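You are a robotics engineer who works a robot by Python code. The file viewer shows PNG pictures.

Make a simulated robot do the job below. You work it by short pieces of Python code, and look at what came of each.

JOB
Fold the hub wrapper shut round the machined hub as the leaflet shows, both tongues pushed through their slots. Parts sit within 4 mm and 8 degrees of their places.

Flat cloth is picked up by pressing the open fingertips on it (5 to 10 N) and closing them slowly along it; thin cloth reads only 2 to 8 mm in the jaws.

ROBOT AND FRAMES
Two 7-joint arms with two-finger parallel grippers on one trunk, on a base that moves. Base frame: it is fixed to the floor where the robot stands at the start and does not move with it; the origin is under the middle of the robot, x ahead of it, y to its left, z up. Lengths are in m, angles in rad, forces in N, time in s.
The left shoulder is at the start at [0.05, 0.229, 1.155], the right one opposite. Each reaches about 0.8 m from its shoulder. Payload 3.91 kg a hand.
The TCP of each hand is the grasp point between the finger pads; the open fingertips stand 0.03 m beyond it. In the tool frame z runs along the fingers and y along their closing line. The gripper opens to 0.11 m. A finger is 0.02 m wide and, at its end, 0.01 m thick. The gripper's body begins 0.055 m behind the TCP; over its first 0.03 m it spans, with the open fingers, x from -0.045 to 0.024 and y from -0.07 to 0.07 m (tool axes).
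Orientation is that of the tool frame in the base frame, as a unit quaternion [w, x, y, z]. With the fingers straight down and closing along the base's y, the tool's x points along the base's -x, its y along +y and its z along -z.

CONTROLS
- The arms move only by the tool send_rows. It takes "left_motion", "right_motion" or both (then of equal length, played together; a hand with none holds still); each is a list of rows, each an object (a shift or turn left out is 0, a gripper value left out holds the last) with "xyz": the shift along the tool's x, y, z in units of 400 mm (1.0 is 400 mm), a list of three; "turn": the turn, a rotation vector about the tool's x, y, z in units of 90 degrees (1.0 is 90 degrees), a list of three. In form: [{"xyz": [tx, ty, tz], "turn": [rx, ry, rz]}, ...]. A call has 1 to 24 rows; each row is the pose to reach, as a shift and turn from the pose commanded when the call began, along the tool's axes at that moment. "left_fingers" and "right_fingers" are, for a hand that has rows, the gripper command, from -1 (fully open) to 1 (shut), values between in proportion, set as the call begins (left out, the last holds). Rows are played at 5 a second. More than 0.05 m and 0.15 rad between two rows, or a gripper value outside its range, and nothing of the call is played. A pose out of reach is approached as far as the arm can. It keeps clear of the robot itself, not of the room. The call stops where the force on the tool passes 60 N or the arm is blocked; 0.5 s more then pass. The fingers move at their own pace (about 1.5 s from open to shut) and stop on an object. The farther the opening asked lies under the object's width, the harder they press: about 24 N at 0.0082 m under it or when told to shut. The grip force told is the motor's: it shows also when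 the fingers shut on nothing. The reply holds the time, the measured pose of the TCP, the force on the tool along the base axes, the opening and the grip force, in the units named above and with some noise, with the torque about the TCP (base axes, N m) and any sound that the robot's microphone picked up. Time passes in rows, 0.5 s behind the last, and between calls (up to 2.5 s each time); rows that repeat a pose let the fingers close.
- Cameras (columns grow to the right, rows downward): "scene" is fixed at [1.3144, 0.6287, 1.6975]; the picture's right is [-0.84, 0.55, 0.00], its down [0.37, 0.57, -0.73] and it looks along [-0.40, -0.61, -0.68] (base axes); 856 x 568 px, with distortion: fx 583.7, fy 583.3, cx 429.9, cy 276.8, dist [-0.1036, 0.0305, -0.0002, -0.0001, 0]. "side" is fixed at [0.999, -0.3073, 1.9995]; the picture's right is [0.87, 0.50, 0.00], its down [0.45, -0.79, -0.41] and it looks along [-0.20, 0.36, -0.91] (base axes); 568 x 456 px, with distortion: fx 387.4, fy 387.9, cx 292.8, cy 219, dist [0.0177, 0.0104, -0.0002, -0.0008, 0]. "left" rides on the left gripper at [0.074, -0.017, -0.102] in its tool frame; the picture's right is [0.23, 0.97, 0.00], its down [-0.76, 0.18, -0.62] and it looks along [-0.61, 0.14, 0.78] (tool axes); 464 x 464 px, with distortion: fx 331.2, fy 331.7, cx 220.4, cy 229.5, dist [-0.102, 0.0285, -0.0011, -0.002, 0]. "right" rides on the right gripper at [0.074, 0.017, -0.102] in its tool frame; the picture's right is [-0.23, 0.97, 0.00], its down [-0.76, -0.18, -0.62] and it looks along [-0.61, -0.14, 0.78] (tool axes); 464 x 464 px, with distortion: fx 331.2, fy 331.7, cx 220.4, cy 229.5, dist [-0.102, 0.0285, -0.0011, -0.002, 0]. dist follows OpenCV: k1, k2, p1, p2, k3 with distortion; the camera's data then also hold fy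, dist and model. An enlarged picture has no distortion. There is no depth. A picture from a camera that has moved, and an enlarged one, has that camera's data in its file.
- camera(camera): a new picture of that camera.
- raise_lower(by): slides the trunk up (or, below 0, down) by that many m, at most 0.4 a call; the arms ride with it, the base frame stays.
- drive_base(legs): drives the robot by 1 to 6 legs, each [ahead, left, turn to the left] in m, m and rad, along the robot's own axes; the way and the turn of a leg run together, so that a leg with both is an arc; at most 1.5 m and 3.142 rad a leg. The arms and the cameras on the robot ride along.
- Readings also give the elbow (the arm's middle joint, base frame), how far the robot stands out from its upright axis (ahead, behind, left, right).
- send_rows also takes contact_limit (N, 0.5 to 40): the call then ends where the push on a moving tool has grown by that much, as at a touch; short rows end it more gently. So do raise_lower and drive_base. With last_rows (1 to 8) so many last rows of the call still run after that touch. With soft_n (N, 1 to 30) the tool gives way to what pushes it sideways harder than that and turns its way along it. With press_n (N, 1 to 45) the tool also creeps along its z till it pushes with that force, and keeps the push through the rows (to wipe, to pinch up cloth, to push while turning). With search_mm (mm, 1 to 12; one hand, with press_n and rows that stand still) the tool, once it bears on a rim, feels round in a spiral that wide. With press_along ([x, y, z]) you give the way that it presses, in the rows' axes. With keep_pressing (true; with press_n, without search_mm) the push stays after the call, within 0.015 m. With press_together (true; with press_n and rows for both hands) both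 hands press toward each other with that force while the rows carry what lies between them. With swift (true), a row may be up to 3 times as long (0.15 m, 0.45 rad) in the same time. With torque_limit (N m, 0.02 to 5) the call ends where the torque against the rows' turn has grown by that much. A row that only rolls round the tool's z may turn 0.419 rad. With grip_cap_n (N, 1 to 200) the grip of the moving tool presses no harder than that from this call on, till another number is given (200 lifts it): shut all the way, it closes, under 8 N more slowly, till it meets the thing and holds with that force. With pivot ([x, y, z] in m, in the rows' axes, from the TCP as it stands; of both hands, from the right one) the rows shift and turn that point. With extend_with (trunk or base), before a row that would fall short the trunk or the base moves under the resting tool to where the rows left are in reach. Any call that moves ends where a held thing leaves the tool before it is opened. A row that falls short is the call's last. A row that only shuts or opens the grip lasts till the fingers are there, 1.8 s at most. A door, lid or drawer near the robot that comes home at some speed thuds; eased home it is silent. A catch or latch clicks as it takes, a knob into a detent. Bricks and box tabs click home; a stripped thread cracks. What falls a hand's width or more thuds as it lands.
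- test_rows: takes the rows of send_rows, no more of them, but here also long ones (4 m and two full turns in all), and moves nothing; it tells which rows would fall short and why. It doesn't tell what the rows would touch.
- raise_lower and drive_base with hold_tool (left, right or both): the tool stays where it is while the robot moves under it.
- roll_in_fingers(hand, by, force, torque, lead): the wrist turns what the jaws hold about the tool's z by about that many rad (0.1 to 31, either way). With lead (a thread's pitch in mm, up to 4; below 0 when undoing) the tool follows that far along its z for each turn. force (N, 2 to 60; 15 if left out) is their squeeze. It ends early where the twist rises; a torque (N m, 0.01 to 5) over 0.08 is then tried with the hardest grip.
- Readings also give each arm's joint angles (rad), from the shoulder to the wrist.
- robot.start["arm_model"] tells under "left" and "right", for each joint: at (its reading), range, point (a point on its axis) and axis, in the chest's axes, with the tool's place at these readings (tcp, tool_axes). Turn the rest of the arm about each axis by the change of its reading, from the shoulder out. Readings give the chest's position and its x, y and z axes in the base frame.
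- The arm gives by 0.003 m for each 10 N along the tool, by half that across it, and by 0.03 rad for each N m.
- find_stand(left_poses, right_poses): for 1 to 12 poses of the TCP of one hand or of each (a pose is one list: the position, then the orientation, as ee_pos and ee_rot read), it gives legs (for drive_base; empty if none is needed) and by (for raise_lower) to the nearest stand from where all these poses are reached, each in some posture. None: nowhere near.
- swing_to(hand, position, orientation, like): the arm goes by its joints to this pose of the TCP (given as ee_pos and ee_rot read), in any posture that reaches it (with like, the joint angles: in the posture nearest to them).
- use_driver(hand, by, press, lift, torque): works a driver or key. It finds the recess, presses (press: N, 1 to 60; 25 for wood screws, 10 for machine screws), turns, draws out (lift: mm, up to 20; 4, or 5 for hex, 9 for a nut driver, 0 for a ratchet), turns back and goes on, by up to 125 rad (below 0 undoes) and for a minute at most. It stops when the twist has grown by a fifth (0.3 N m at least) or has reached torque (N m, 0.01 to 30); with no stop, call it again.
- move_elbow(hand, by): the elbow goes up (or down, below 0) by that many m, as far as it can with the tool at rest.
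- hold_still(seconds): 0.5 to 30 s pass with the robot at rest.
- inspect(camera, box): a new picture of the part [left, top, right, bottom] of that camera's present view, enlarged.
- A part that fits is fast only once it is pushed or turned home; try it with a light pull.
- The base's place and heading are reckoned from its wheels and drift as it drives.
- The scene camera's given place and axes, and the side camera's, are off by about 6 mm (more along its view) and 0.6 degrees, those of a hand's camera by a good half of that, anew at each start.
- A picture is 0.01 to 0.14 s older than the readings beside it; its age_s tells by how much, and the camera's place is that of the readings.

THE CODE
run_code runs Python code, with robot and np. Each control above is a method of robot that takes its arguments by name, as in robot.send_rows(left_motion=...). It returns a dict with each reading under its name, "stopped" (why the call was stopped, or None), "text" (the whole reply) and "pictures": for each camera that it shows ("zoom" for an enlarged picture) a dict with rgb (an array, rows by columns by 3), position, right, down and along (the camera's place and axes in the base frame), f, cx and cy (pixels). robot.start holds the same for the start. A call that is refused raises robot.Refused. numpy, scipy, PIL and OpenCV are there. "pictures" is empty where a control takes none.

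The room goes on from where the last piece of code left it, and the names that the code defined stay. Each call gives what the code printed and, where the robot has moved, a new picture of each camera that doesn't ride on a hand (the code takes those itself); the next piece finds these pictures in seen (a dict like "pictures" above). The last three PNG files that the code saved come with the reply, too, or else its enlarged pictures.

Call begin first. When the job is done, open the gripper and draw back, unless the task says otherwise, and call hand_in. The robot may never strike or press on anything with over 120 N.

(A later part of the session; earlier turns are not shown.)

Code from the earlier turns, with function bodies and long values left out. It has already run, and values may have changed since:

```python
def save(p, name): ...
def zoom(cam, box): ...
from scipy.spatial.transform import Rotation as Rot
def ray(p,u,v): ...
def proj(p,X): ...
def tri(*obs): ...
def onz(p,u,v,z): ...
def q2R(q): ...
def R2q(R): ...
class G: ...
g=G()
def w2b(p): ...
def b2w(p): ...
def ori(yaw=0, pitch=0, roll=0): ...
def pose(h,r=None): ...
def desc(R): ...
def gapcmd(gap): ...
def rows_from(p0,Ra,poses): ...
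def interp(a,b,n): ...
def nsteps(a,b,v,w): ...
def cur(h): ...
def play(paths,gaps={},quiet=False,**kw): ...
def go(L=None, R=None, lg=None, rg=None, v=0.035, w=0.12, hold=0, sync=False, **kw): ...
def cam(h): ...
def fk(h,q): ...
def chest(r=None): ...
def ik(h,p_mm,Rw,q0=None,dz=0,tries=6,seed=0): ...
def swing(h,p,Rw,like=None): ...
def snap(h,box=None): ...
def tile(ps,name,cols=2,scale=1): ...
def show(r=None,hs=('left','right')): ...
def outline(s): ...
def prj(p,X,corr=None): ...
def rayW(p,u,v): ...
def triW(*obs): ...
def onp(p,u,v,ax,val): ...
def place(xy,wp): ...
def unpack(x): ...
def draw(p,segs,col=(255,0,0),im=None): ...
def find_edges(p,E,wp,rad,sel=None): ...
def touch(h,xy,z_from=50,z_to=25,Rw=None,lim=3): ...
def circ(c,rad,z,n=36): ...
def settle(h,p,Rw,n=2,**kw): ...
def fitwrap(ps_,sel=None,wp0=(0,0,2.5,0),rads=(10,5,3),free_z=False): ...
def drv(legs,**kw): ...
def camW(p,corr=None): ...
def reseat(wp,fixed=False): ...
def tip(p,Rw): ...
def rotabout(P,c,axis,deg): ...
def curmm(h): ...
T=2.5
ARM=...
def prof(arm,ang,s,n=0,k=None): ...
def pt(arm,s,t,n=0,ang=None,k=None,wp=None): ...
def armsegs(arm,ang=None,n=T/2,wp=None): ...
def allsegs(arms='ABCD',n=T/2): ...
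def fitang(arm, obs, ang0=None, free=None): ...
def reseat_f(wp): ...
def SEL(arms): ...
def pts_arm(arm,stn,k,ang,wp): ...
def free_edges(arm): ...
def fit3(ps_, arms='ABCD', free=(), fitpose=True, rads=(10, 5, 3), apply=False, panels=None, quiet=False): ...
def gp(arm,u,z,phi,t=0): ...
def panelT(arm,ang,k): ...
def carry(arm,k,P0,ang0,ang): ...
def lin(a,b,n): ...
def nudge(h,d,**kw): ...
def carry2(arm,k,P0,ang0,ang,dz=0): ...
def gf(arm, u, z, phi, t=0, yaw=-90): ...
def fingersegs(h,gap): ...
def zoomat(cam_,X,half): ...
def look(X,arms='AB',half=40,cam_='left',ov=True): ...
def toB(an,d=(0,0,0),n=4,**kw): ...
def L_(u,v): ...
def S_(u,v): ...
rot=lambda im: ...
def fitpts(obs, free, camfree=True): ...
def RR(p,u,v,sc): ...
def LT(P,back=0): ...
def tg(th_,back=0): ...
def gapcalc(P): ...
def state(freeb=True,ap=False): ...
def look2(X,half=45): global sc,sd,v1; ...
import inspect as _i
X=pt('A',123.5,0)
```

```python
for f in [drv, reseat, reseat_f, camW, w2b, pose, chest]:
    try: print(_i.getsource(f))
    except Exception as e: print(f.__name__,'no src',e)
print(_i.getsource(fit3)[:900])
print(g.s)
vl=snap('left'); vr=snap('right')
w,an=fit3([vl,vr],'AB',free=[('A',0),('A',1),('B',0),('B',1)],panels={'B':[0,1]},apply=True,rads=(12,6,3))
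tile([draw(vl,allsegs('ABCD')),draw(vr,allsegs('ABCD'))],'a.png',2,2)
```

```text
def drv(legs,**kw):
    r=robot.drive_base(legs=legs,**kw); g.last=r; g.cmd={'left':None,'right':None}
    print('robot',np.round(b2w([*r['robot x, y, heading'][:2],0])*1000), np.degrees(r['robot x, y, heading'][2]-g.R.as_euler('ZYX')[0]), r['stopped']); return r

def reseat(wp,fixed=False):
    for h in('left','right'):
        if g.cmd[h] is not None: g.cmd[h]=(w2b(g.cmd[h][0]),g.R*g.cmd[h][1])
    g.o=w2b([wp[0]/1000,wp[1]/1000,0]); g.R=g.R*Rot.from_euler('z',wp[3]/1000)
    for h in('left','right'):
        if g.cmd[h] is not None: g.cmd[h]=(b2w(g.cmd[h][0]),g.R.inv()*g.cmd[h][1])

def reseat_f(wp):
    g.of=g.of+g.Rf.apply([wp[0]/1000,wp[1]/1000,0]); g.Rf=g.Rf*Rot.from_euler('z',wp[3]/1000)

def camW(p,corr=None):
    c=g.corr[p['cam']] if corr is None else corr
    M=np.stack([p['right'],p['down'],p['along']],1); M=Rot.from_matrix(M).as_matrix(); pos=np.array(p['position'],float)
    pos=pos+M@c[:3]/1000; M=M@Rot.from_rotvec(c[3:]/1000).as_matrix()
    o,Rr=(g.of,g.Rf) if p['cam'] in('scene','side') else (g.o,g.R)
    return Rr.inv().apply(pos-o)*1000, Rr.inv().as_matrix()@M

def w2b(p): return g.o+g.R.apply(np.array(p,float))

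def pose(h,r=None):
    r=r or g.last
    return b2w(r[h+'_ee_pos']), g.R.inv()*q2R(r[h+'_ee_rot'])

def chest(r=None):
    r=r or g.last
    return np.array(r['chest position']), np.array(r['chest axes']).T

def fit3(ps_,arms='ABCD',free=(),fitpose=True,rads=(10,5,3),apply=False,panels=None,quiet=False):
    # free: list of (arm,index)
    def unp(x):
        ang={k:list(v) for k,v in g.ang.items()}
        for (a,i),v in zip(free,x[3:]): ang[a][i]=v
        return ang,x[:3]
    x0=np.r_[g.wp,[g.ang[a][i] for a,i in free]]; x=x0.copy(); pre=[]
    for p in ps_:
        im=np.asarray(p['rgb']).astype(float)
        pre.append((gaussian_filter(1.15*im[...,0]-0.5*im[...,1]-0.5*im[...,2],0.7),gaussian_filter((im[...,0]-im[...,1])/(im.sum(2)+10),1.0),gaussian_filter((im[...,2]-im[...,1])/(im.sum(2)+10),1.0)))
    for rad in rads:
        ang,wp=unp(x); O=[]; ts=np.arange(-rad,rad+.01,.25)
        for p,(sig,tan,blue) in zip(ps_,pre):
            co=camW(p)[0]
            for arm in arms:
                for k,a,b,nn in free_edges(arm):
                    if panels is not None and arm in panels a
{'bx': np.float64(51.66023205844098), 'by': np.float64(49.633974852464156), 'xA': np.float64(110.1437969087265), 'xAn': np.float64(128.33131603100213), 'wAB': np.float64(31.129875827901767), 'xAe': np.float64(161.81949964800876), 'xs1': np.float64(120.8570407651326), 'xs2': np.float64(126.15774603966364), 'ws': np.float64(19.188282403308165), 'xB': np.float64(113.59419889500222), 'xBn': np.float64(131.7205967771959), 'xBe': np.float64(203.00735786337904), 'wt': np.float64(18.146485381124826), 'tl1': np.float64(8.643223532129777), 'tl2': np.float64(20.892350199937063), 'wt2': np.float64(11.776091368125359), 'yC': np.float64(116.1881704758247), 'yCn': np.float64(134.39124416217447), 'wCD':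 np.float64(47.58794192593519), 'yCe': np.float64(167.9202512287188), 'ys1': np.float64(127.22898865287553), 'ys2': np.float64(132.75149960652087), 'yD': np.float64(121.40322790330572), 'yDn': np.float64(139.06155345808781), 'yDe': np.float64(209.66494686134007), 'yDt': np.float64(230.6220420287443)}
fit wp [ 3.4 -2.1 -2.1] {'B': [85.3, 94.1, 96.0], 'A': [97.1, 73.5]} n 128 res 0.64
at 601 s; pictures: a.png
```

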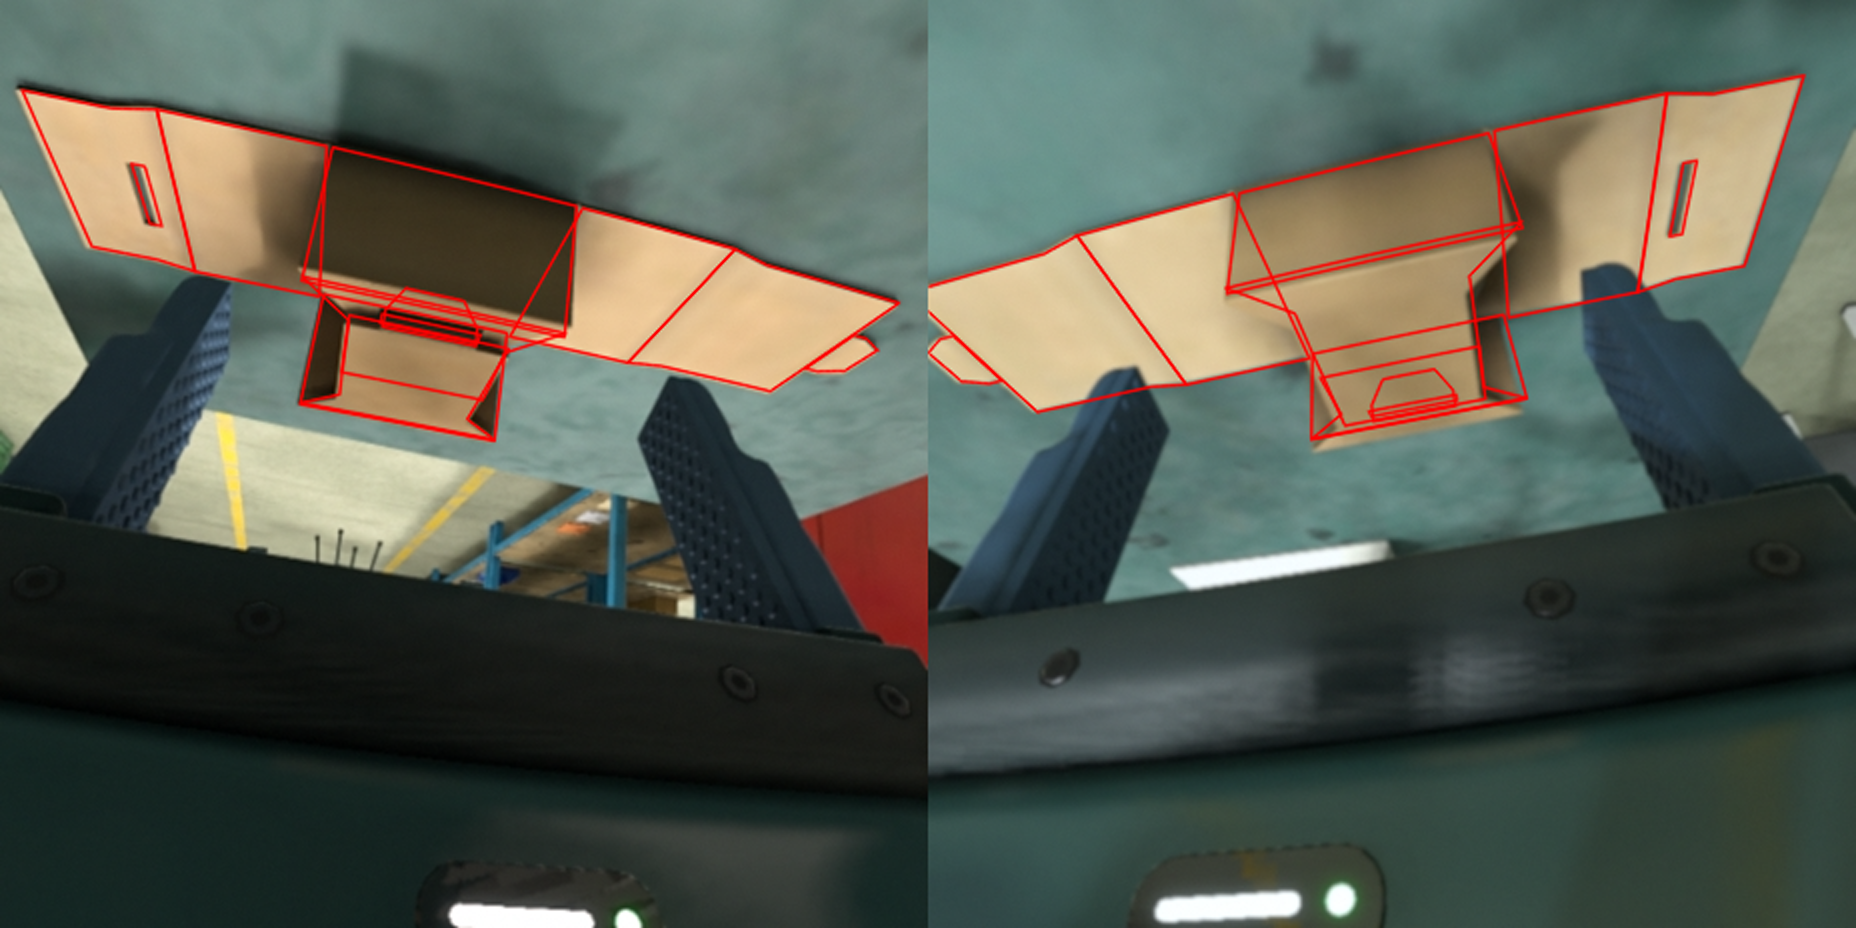

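```python
g.ang['A']=[90,86]; g.ang['B']=[89.5,87,96]
r=go(L=gp('A',130,190,65,t=80),R=gp('B',165,190,65,t=-80),v=0.025,hold=2)
print(r['stands out'], r['left_elbow'], r['right_elbow'], r['left_joint angles'], r['right_joint angles'])
r=drv([[-0.05,0,0]])
r=drv([[0,-0.57,0]])
```

```text
l tcp [141.8  80.1 219.7] tip [129.1  80.2 192.5] ypr [-179.8   25.    -0.2] F [ 0.  -0.1  0. ] gap 0.0998 grip 0.0
r tcp [-176.7   80.2  216.6] tip [-164.    80.2  189.5] ypr [ 0.4 25.2 -0.1] F [ 0.2  0.5 -0.1] gap 0.1003 grip 0.0
[0.479, 0.295, 0.535, 0.547] [1.115, 0.3032, 1.2017] [0.1813, 0.1235, 1.2453] [1.763, 0.967, -1.517, 1.988, 1.974, -1.339, -0.52] [2.042, 1.002, -1.874, 1.951, 2.124, -1.232, -0.735]
robot [   3.  538. -860.] -91.11539317137982 None
robot [-562.  551. -860.] -92.20401298212838 None
at 610 s; pictures: scene, side
```

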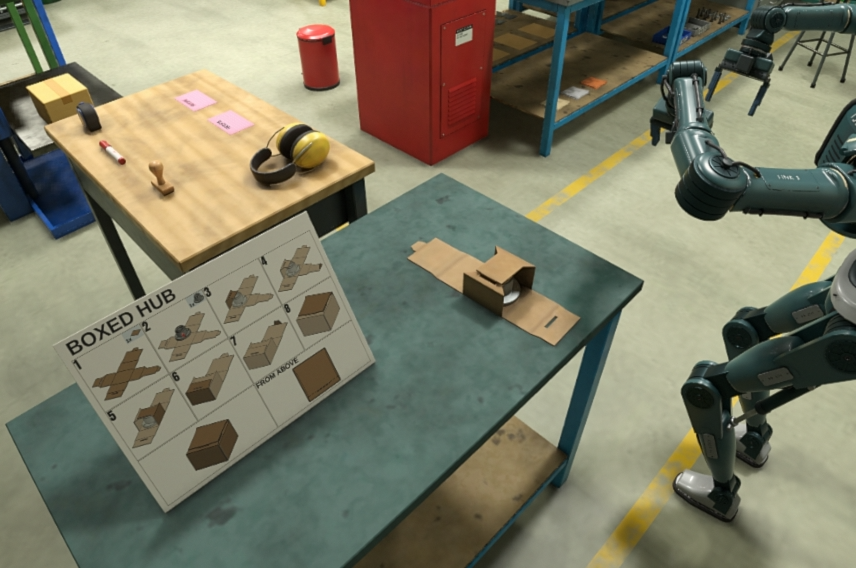

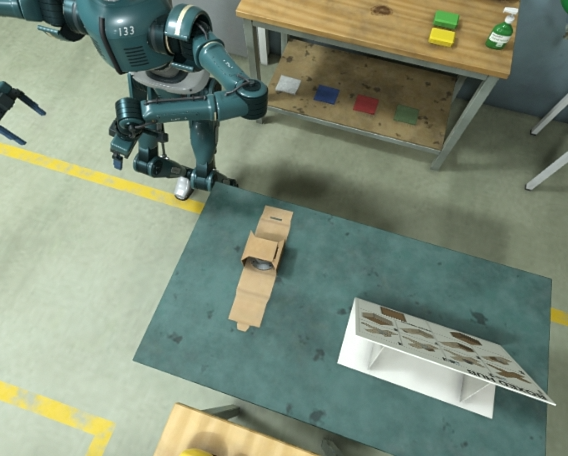

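```python
r=drv([[0.12,-0.04,0]])
r=drv([[0,0,np.radians(92.2)]])
P=b2w([*r['robot x, y, heading'][:2],0])*1000
r=drv([[0,-(P[1]+35)/1000,0]])
```

```text
robot [-601.  437. -860.] -92.08942142310221 None
robot [-603.  436. -860.] 0.9589245061434757 None
robot [-589.  -26. -860.] 1.0735160651696405 None
at 620 s; pictures: scene, side
```

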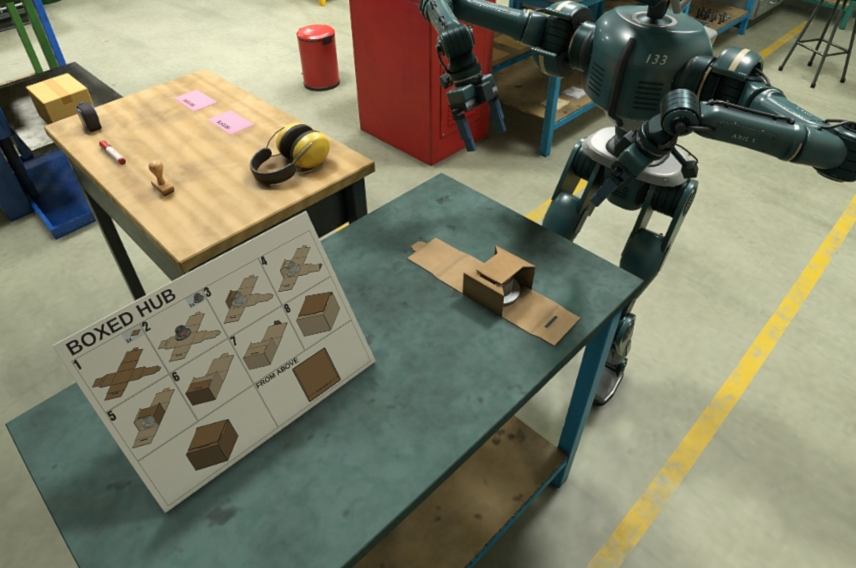

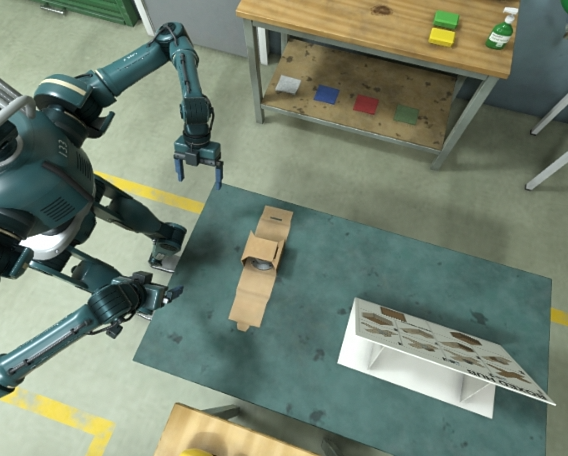

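```python
r=go(L=gp('C',130,170,70,t=70),R=gp('D',150,170,70,t=-70),v=0.025,hold=3)
vl=snap('left'); vr=snap('right')
tile([draw(vl,allsegs('ABCD')),draw(vr,allsegs('ABCD'))],'a.png',2,2)
```

```text
l tcp [-69.3 140.7 196.3] tip [-69.3 130.4 168.1] ypr [-89.8  20.1  -0.2] F [ 0.4  0.3 -0.1] gap 0.0998 grip 0.1
r tcp [ -71.  -162.4  196.4] tip [ -70.8 -152.1  168.2] ypr [89.9 20.1 -0.3] F [1.1 0.3 0.2] gap 0.1003 grip 0.1
at 622 s; pictures: scene, side, a.png
```

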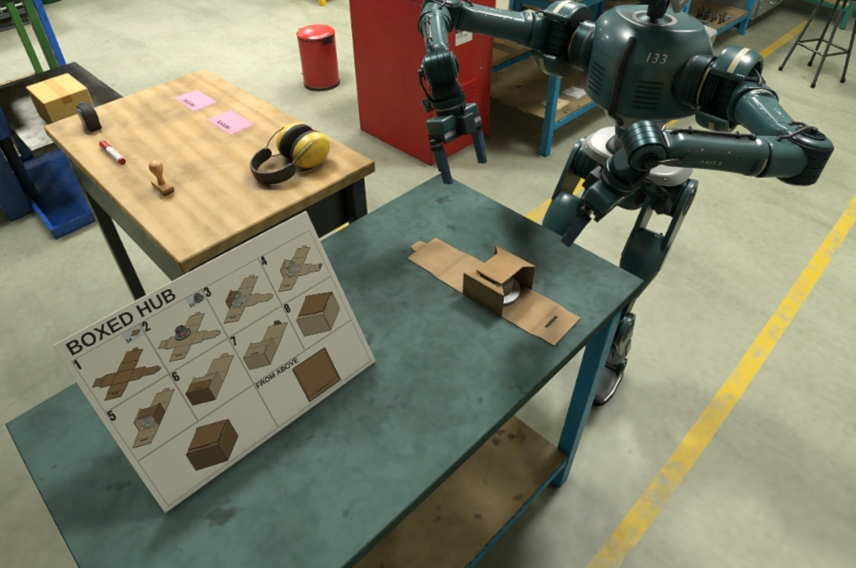

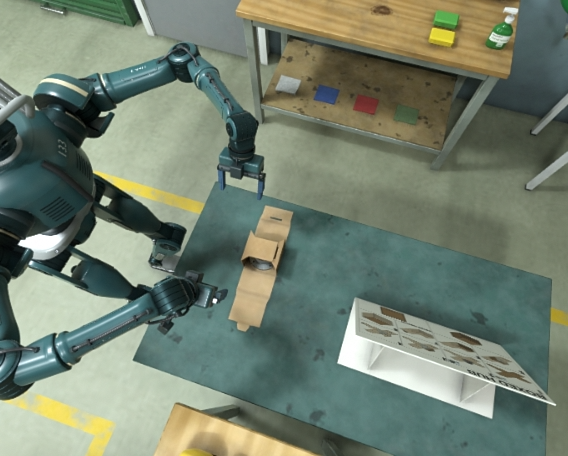

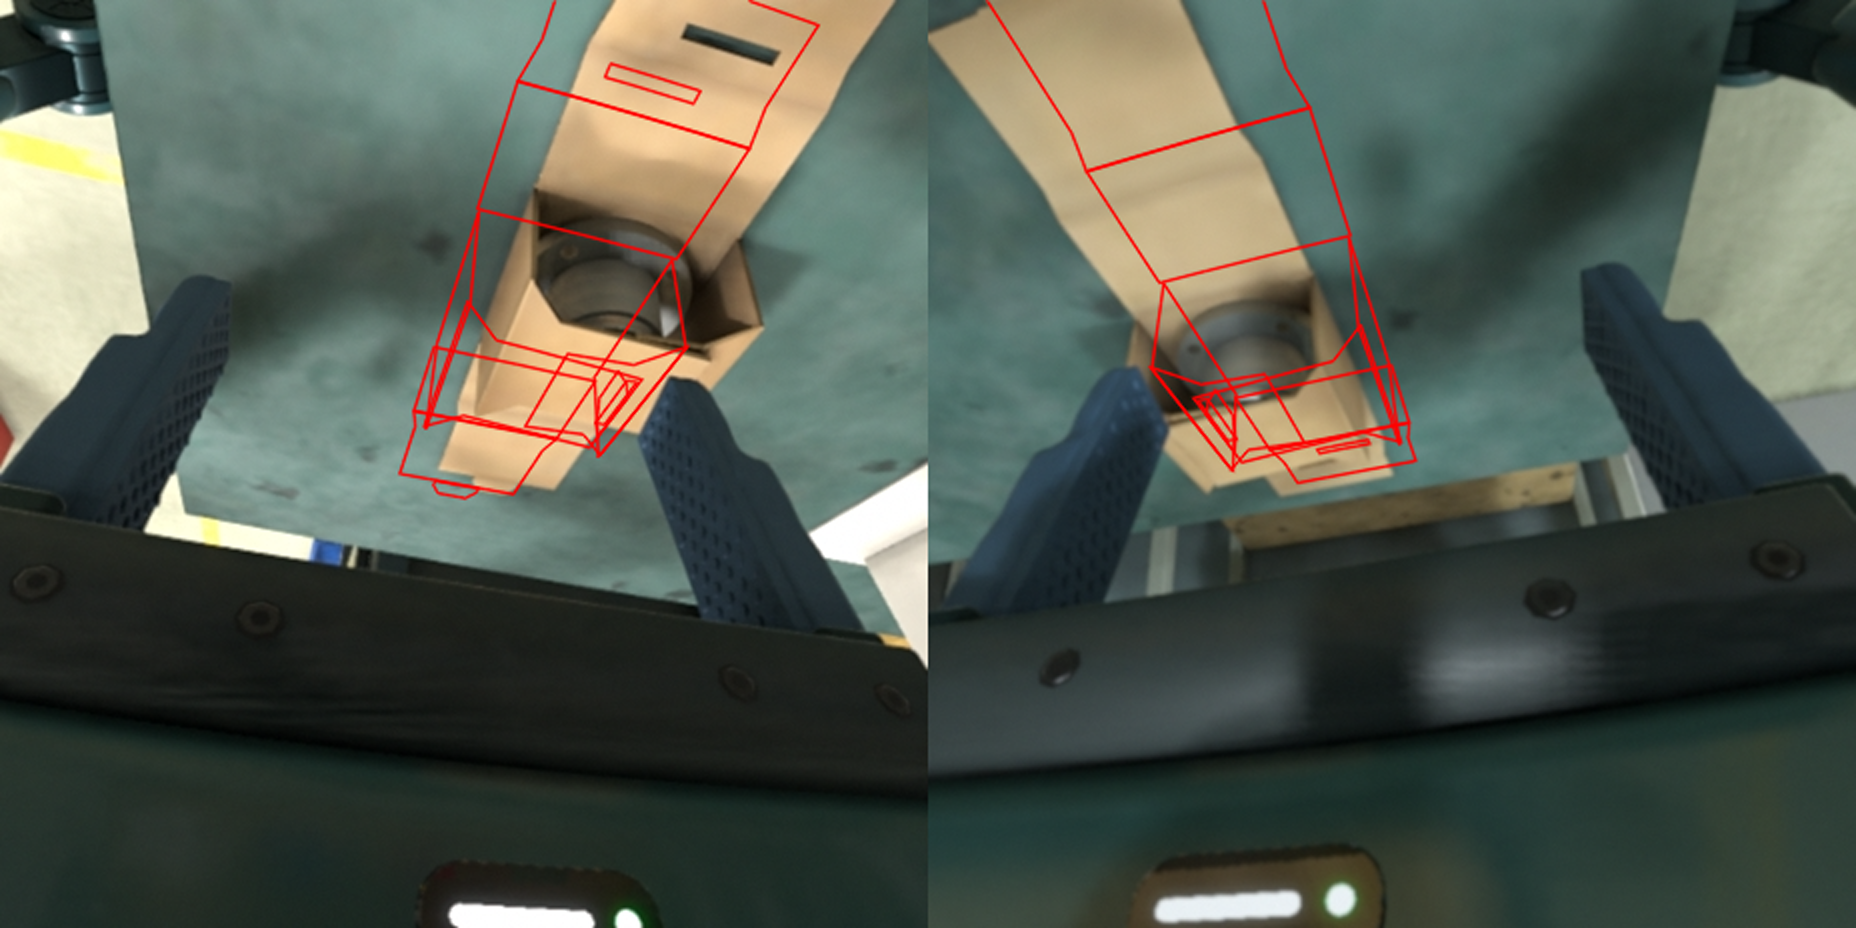

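```python
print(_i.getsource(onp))
c=onp(vl,[365.3,22.3],2.5); print(c)
c=np.ravel(c)
wpf=g.wp.copy()
g.wp=np.array([c[0],c[1]-130,0.])
w,an=fit3([vl,vr],'CD',rads=(14,8,4,3))
g.wp=np.array(w)
tile([draw(vl,allsegs('ABCD')),draw(vr,allsegs('ABCD'))],'a.png',2,2)
```

```text
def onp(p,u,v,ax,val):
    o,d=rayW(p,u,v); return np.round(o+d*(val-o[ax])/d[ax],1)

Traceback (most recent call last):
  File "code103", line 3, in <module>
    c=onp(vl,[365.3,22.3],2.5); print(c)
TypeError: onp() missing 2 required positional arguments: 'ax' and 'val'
at 622 s; pictures: none, as the robot has not moved
```

```python
c=onp(vl,365.3,22.3,2,2.5); print(c)
wpf=g.wp.copy()
g.wp=np.array([c[0],c[1]-130,0.])
w,an=fit3([vl,vr],'CD',rads=(14,8,4,3))
g.wp=np.array(w)
tile([draw(vl,allsegs('ABCD')),draw(vr,allsegs('ABCD'))],'a.png',2,2)
```

```text
[ 19.7 152.1   2.5]
fit wp [22.9 17.5 29.1] {} n 201 res 0.25
at 622 s; pictures: a.png
```

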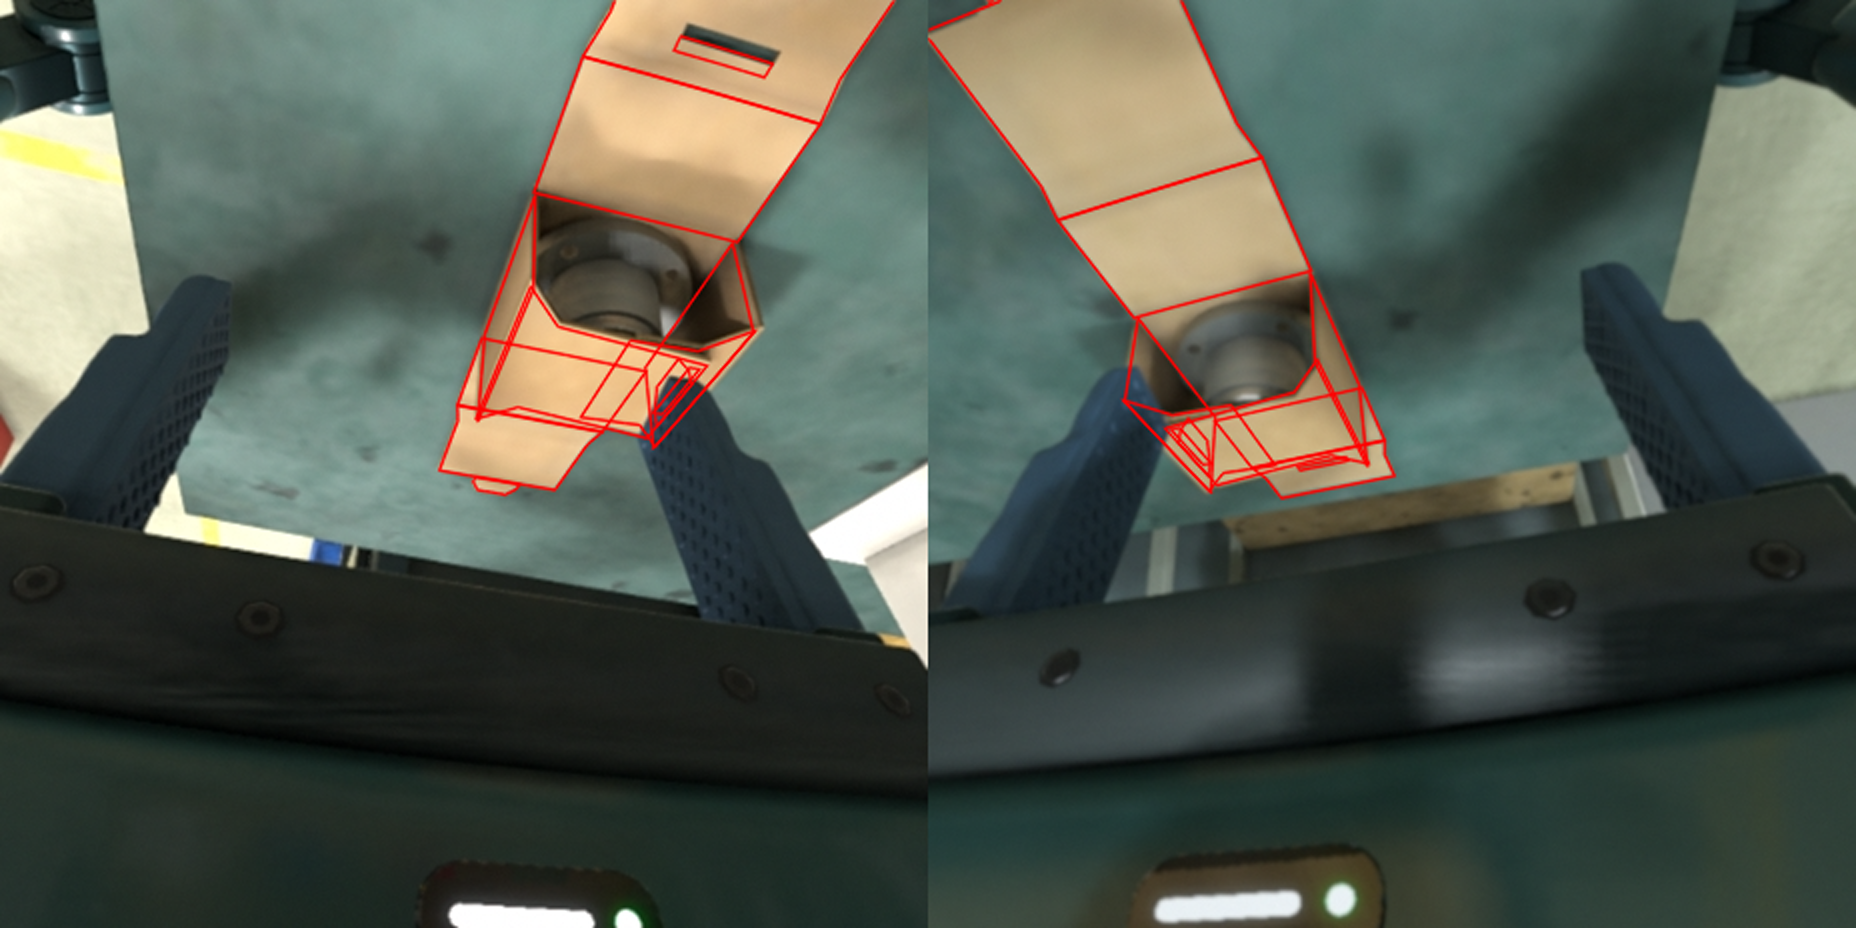

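```python
reseat([w[0],w[1]+2,0,w[2]]); reseat_f([wpf[0],wpf[1],0,wpf[2]]); g.wp=np.zeros(3)
P=b2w([*g.last['robot x, y, heading'][:2],0])*1000; hd=g.last['robot x, y, heading'][2]-g.R.as_euler('ZYX')[0]
print(P,np.degrees(hd))
r=drv([[(-505-P[0])/1000,(-35-P[1])/1000,0]])
print(r['text'][-300:])
```

```text
[-613.4228  -28.315  -860.5   ] -0.5912643226958015
robot [-512.  -40. -860.] -0.820447440748131 None
.6337, -0.5056, 1.2494]
trunk travel left (down, up): [-0.388, 0.115]
robot x, y, heading: [0.2483, -0.1901, 0.249]
stands out: [0.588, 0.295, 0.48, 0.479]
chest position: [0.2499, -0.1851, 1.1665]
chest axes: [[0.9685, 0.2488, -0.0005], [-0.2488, 0.9685, 0.0], [0.0005, 0.0001, 1.0]]
stops so far: 2
at 623 s; pictures: scene, side
```

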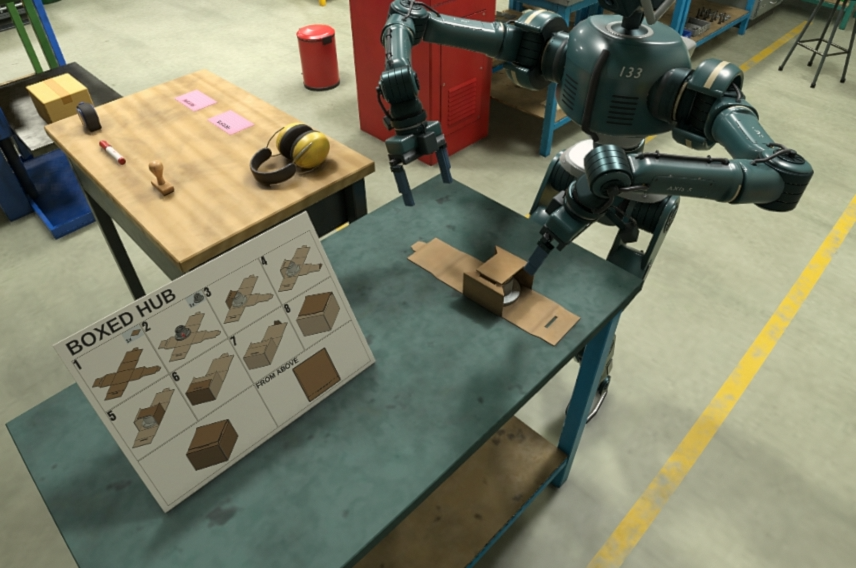

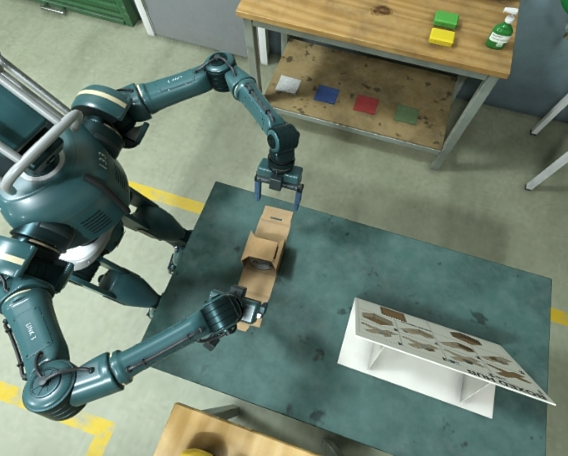

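```python
ql=np.array(g.last['left_joint angles']); qr=np.array(g.last['right_joint angles']); print(ql,qr)
for h,arm,q0,L in [('left','C',ql,[(152,0,90),(109,83,146),(142,43,30),(98,37,125),(106,59,45),(86,20,100),(60,58,50)]),('right','D',qr,[(190,0,90),(131,113,146),(160,55,30),(90,60,125),(150,45,40),(20,66,90),(20,66,120),(80,60,40)])]:
    for u,z,ph in L:
        q,e1,e2,m=ik(h,*gp(arm,u,z,ph),q0=q0); print(h,(u,z,ph),np.round(q,2),round(e1,1),round(e2,1),round(m,2))
r=go(L=gp('C',150,110,88),R=gp('D',190,120,88),v=0.025,hold=3)
vl=snap('left'); vr=snap('right')
g.wp=np.zeros(3)
wl,_=fit3([vl],'CD',rads=(16,8,4,3)); wr,_=fit3([vr],'CD',rads=(16,8,4,3))
tile([draw(vl,allsegs('ABCD')),draw(vr,allsegs('ABCD'))],'a.png',2,2)
```

```text
[ 1.689  0.714 -1.534  1.478  1.902 -1.452 -0.813] [ 1.918  0.677 -1.873  1.513  2.093 -1.258 -0.81 ]
left (152, 0, 90) [ 1.43  0.68 -1.63  1.54  1.46 -1.42 -0.69] 0.0 0.0 0.59
left (109, 83, 146) [ 1.72 -0.08 -2.21  1.12  1.57 -1.94 -0.5 ] 0.0 0.0 0.06
left (142, 43, 30) [ 0.7   0.77 -0.62  1.35  1.96 -1.38 -1.36] 0.0 0.0 0.63
left (98, 37, 125) [ 1.67  0.12 -2.03  1.27  1.54 -1.73 -0.45] 0.0 0.0 0.28
left (106, 59, 45) [ 0.97  0.82 -0.96  1.51  1.84 -1.27 -1.08] 0.0 0.0 0.74
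left (86, 20, 100) [ 1.57  0.4  -1.79  1.44  1.51 -1.51 -0.51] 0.0 0.0 0.5
left (60, 58, 50) [ 1.08  0.74 -1.1   1.55  1.75 -1.23 -0.92] 0.0 0.0 0.78
right (190, 0, 90) [ 1.44  0.56 -1.65  1.49  1.47 -1.41 -0.64] 0.0 0.0 0.59
right (131, 113, 146) [ 1.73 -0.26 -2.19  0.92  1.61 -2.01 -0.59] 0.1 0.0 0.0
right (160, 55, 30) [ 0.76  0.67 -0.69  1.41  1.89 -1.31 -1.24] 0.0 0.0 0.7
right (90, 60, 125) [ 1.65 -0.14 -1.96  0.99  1.57 -1.82 -0.5 ] 0.0 0.0 0.19
right (150, 45, 40) [ 0.89  0.71 -0.89  1.46  1.82 -1.25 -1.11] 0.0 0.0 0.76
right (20, 66, 90) [ 1.59  0.09 -1.67  1.22  1.63 -1.48 -0.46] 0.0 0.0 0.5
right (20, 66, 120) [ 1.58 -0.32 -1.83  0.72  1.49 -1.85 -0.57] 0.1 0.0 0.08
right (80, 60, 40) [ 0.96  0.59 -0.97  1.5   1.73 -1.18 -0.96] 0.0 0.0 0.82
l tcp [ -0.7 150.7 141.3] tip [ -0.6 149.6 111.3] ypr [-90.1   2.1   0.1] F [-0.1  0.3 -0.1] gap 0.0998 grip 0.1
r tcp [  -3.1 -188.4  150.9] tip [  -3.1 -187.3  120.9] ypr [89.9  2.1  0. ] F [ 0.1  0.4 -0.5] gap 0.1003 grip 0.1
fit wp [-1.6  3.1 -6.3] {} n 62 res 0.23
fit wp [-0.5  0.5 -3.5] {} n 78 res 0.25
at 625 s; pictures: scene, side, a.png
```

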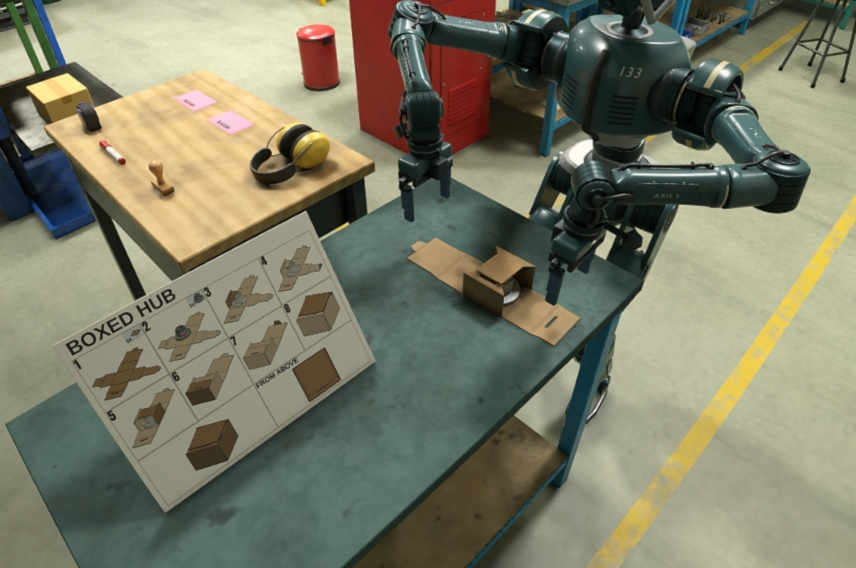

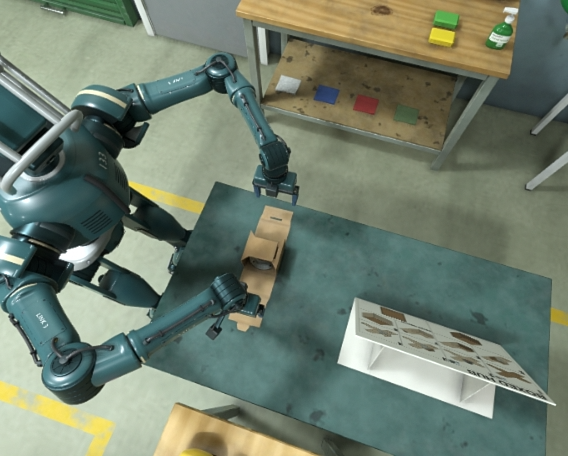

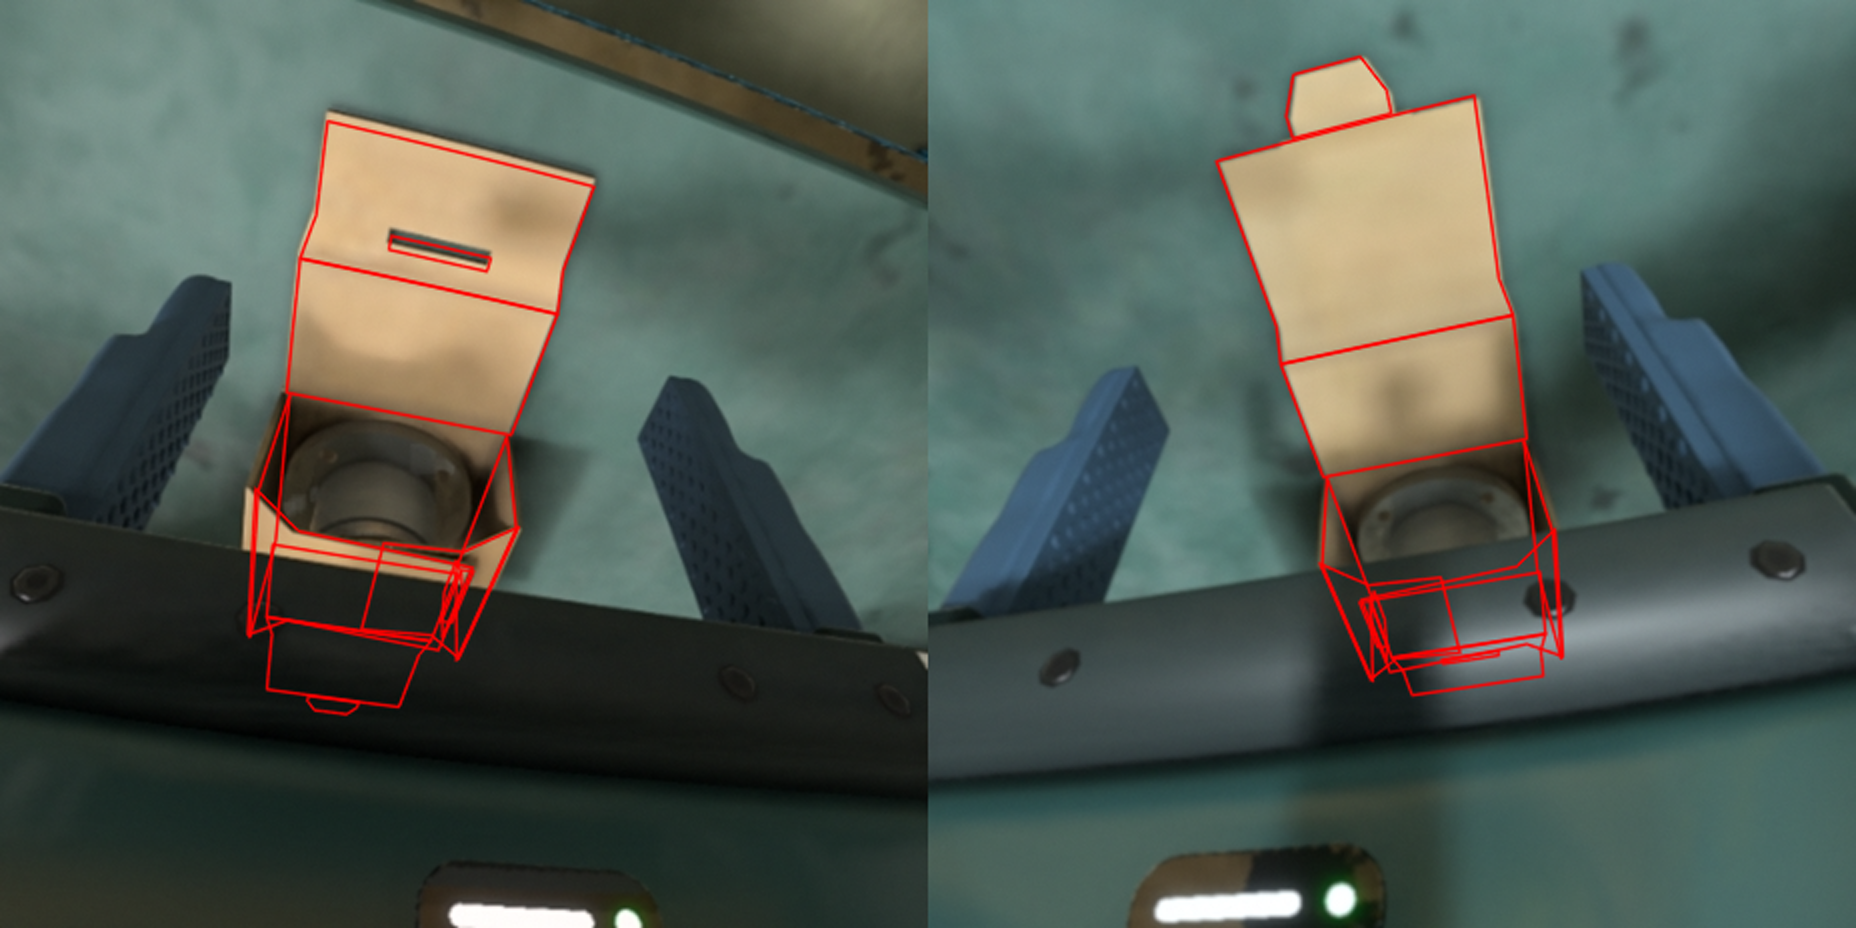

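```python
reseat([-1.0,1.8,0,-5.0]); g.wp=np.zeros(3)
r=go(L=gp('C',153,14,90),R=gp('D',170,120,55),lg=0.11,v=0.02,hold=3)
vl=snap('left'); wl,_=fit3([vl],'C',rads=(16,8,4,3))
tile([draw(vl,allsegs('C'))],'a.png',1,2)
```

```text
l tcp [  3.3 151.7  43.5] tip [  3.4 151.6  13.5] ypr [-89.8   0.2   0.1] F [ 0.2 -0.  -0. ] gap 0.11 grip 0.1
r tcp [  -1.4 -185.9  145.3] tip [  -1.7 -168.7  120.7] ypr [90.2 34.9  0.4] F [-0.   0.1  0.1] gap 0.1003 grip 0.1
fit wp [-1.5  2.7 -2.2] {} n 57 res 0.25
at 627 s; pictures: scene, side, a.png
```

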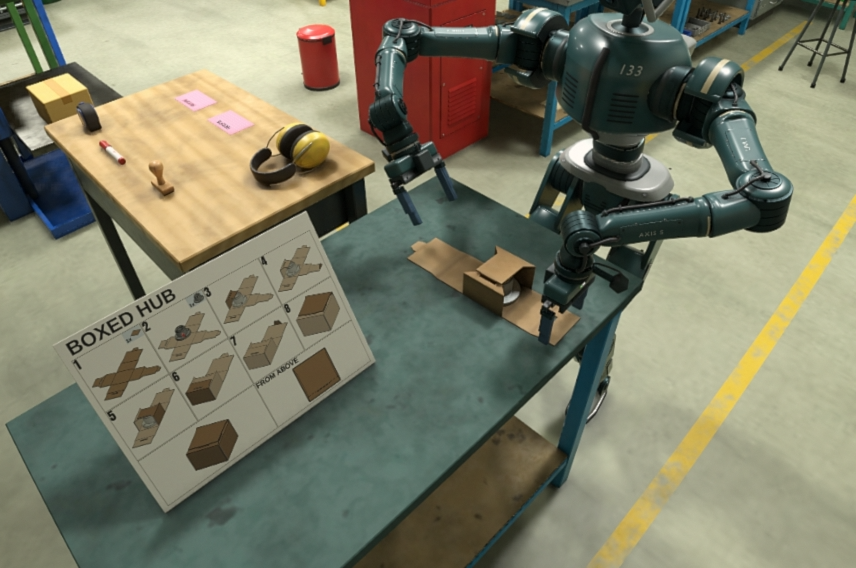

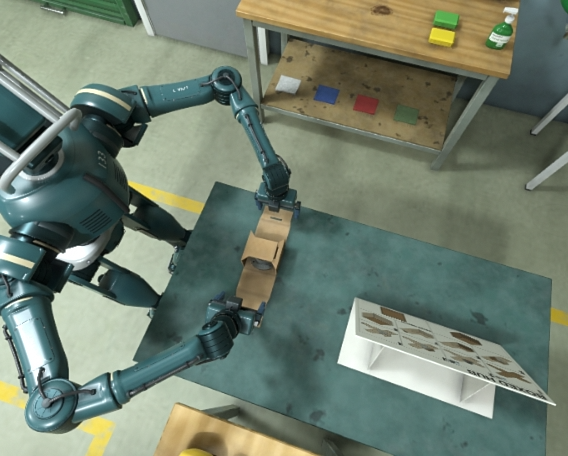

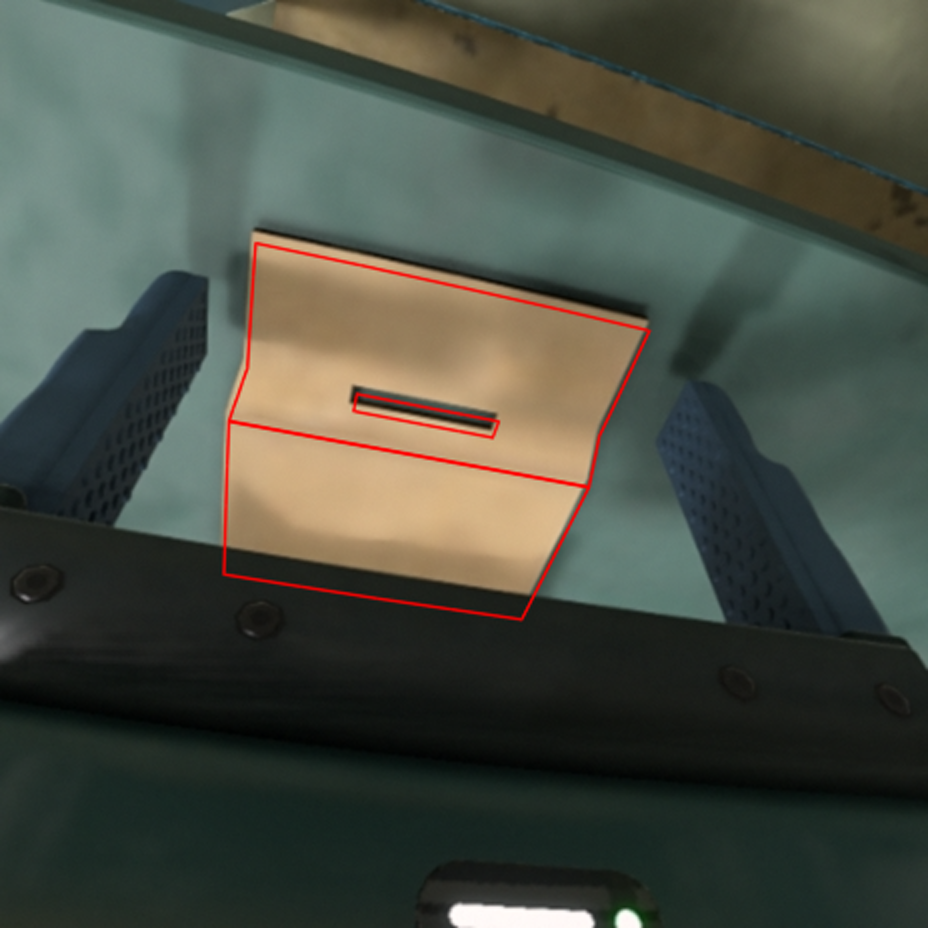

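```python
def rel(h,arm,free=(),panels=None,rads=(16,8,4,3),fitpose=True,apply=False):
    v=snap(h); w,an=fit3([v],arm,free=free,panels=panels,rads=rads,quiet=True,fitpose=fitpose,apply=apply)
    p,Rw=pose(h); tp=p*1000+Rw.apply([0,0,30]); q=Rot.from_euler('z',-w[2]/1000).apply(tp-[w[0],w[1],0])
    print('  wp',np.round(w,1),'ang',np.round(an[arm],1),'tip rel',np.round(q,1)); g.v=v; g.w=np.array(w); g.an=an; return q
def ovl(v,arm,w=None,an=None,name='a.png',n=T/2):
    w0,a0=g.wp,g.ang; g.wp=g.w if w is None else w; g.ang=g.an if an is None else an
    im=draw(v,allsegs(arm,n=n)); g.wp,g.ang=w0,a0; return im
q=rel('left','C')
nudge('left',[-q[0],152-q[1],-7],v=0.002,hold=3)
q=rel('left','C')
nudge('left',[-q[0],152-q[1],0],v=0.002,hold=3)
r=nudge('left',[0,0,-10],v=0.0008,contact_limit=3)
q=rel('left','C')
tile([ovl(g.v,'C')],'a.png',1,2)
```

```text
wp [-1.5  2.7 -2.1] ang [0 0] tip rel [  4.5 149.   13.5]
l tcp [ -3.1 156.6  37.4] tip [ -3.  156.5   7.4] ypr [-89.8   0.2   0.1] F [ 0.3 -0.1 -0.3] gap 0.11 grip 0.1
  wp [-0.4  1.9 -0.5] ang [0 0] tip rel [ -2.7 154.6   7.4]
l tcp [ -1.5 155.1  37.2] tip [ -1.4 155.1   7.2] ypr [-89.8   0.2   0.1] F [-0.3 -0.2 -0.1] gap 0.11 grip 0.0
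l tcp [ -1.4 153.6  30. ] tip [ -1.4 153.4   0. ] ypr [-89.8   0.3   0. ] F [-0.6  0.6  0.8] gap 0.11 grip 0.5
  >> stopped in row 13 (left hand): the force on the tool changed by as much as was asked; the commanded pose now lies on the row's line, as far along as the tool got
  wp [-0.1  2.9 -1.2] ang [0 0] tip rel [ -1.5 150.6   0. ]
at 633 s; pictures: scene, side, a.png
```

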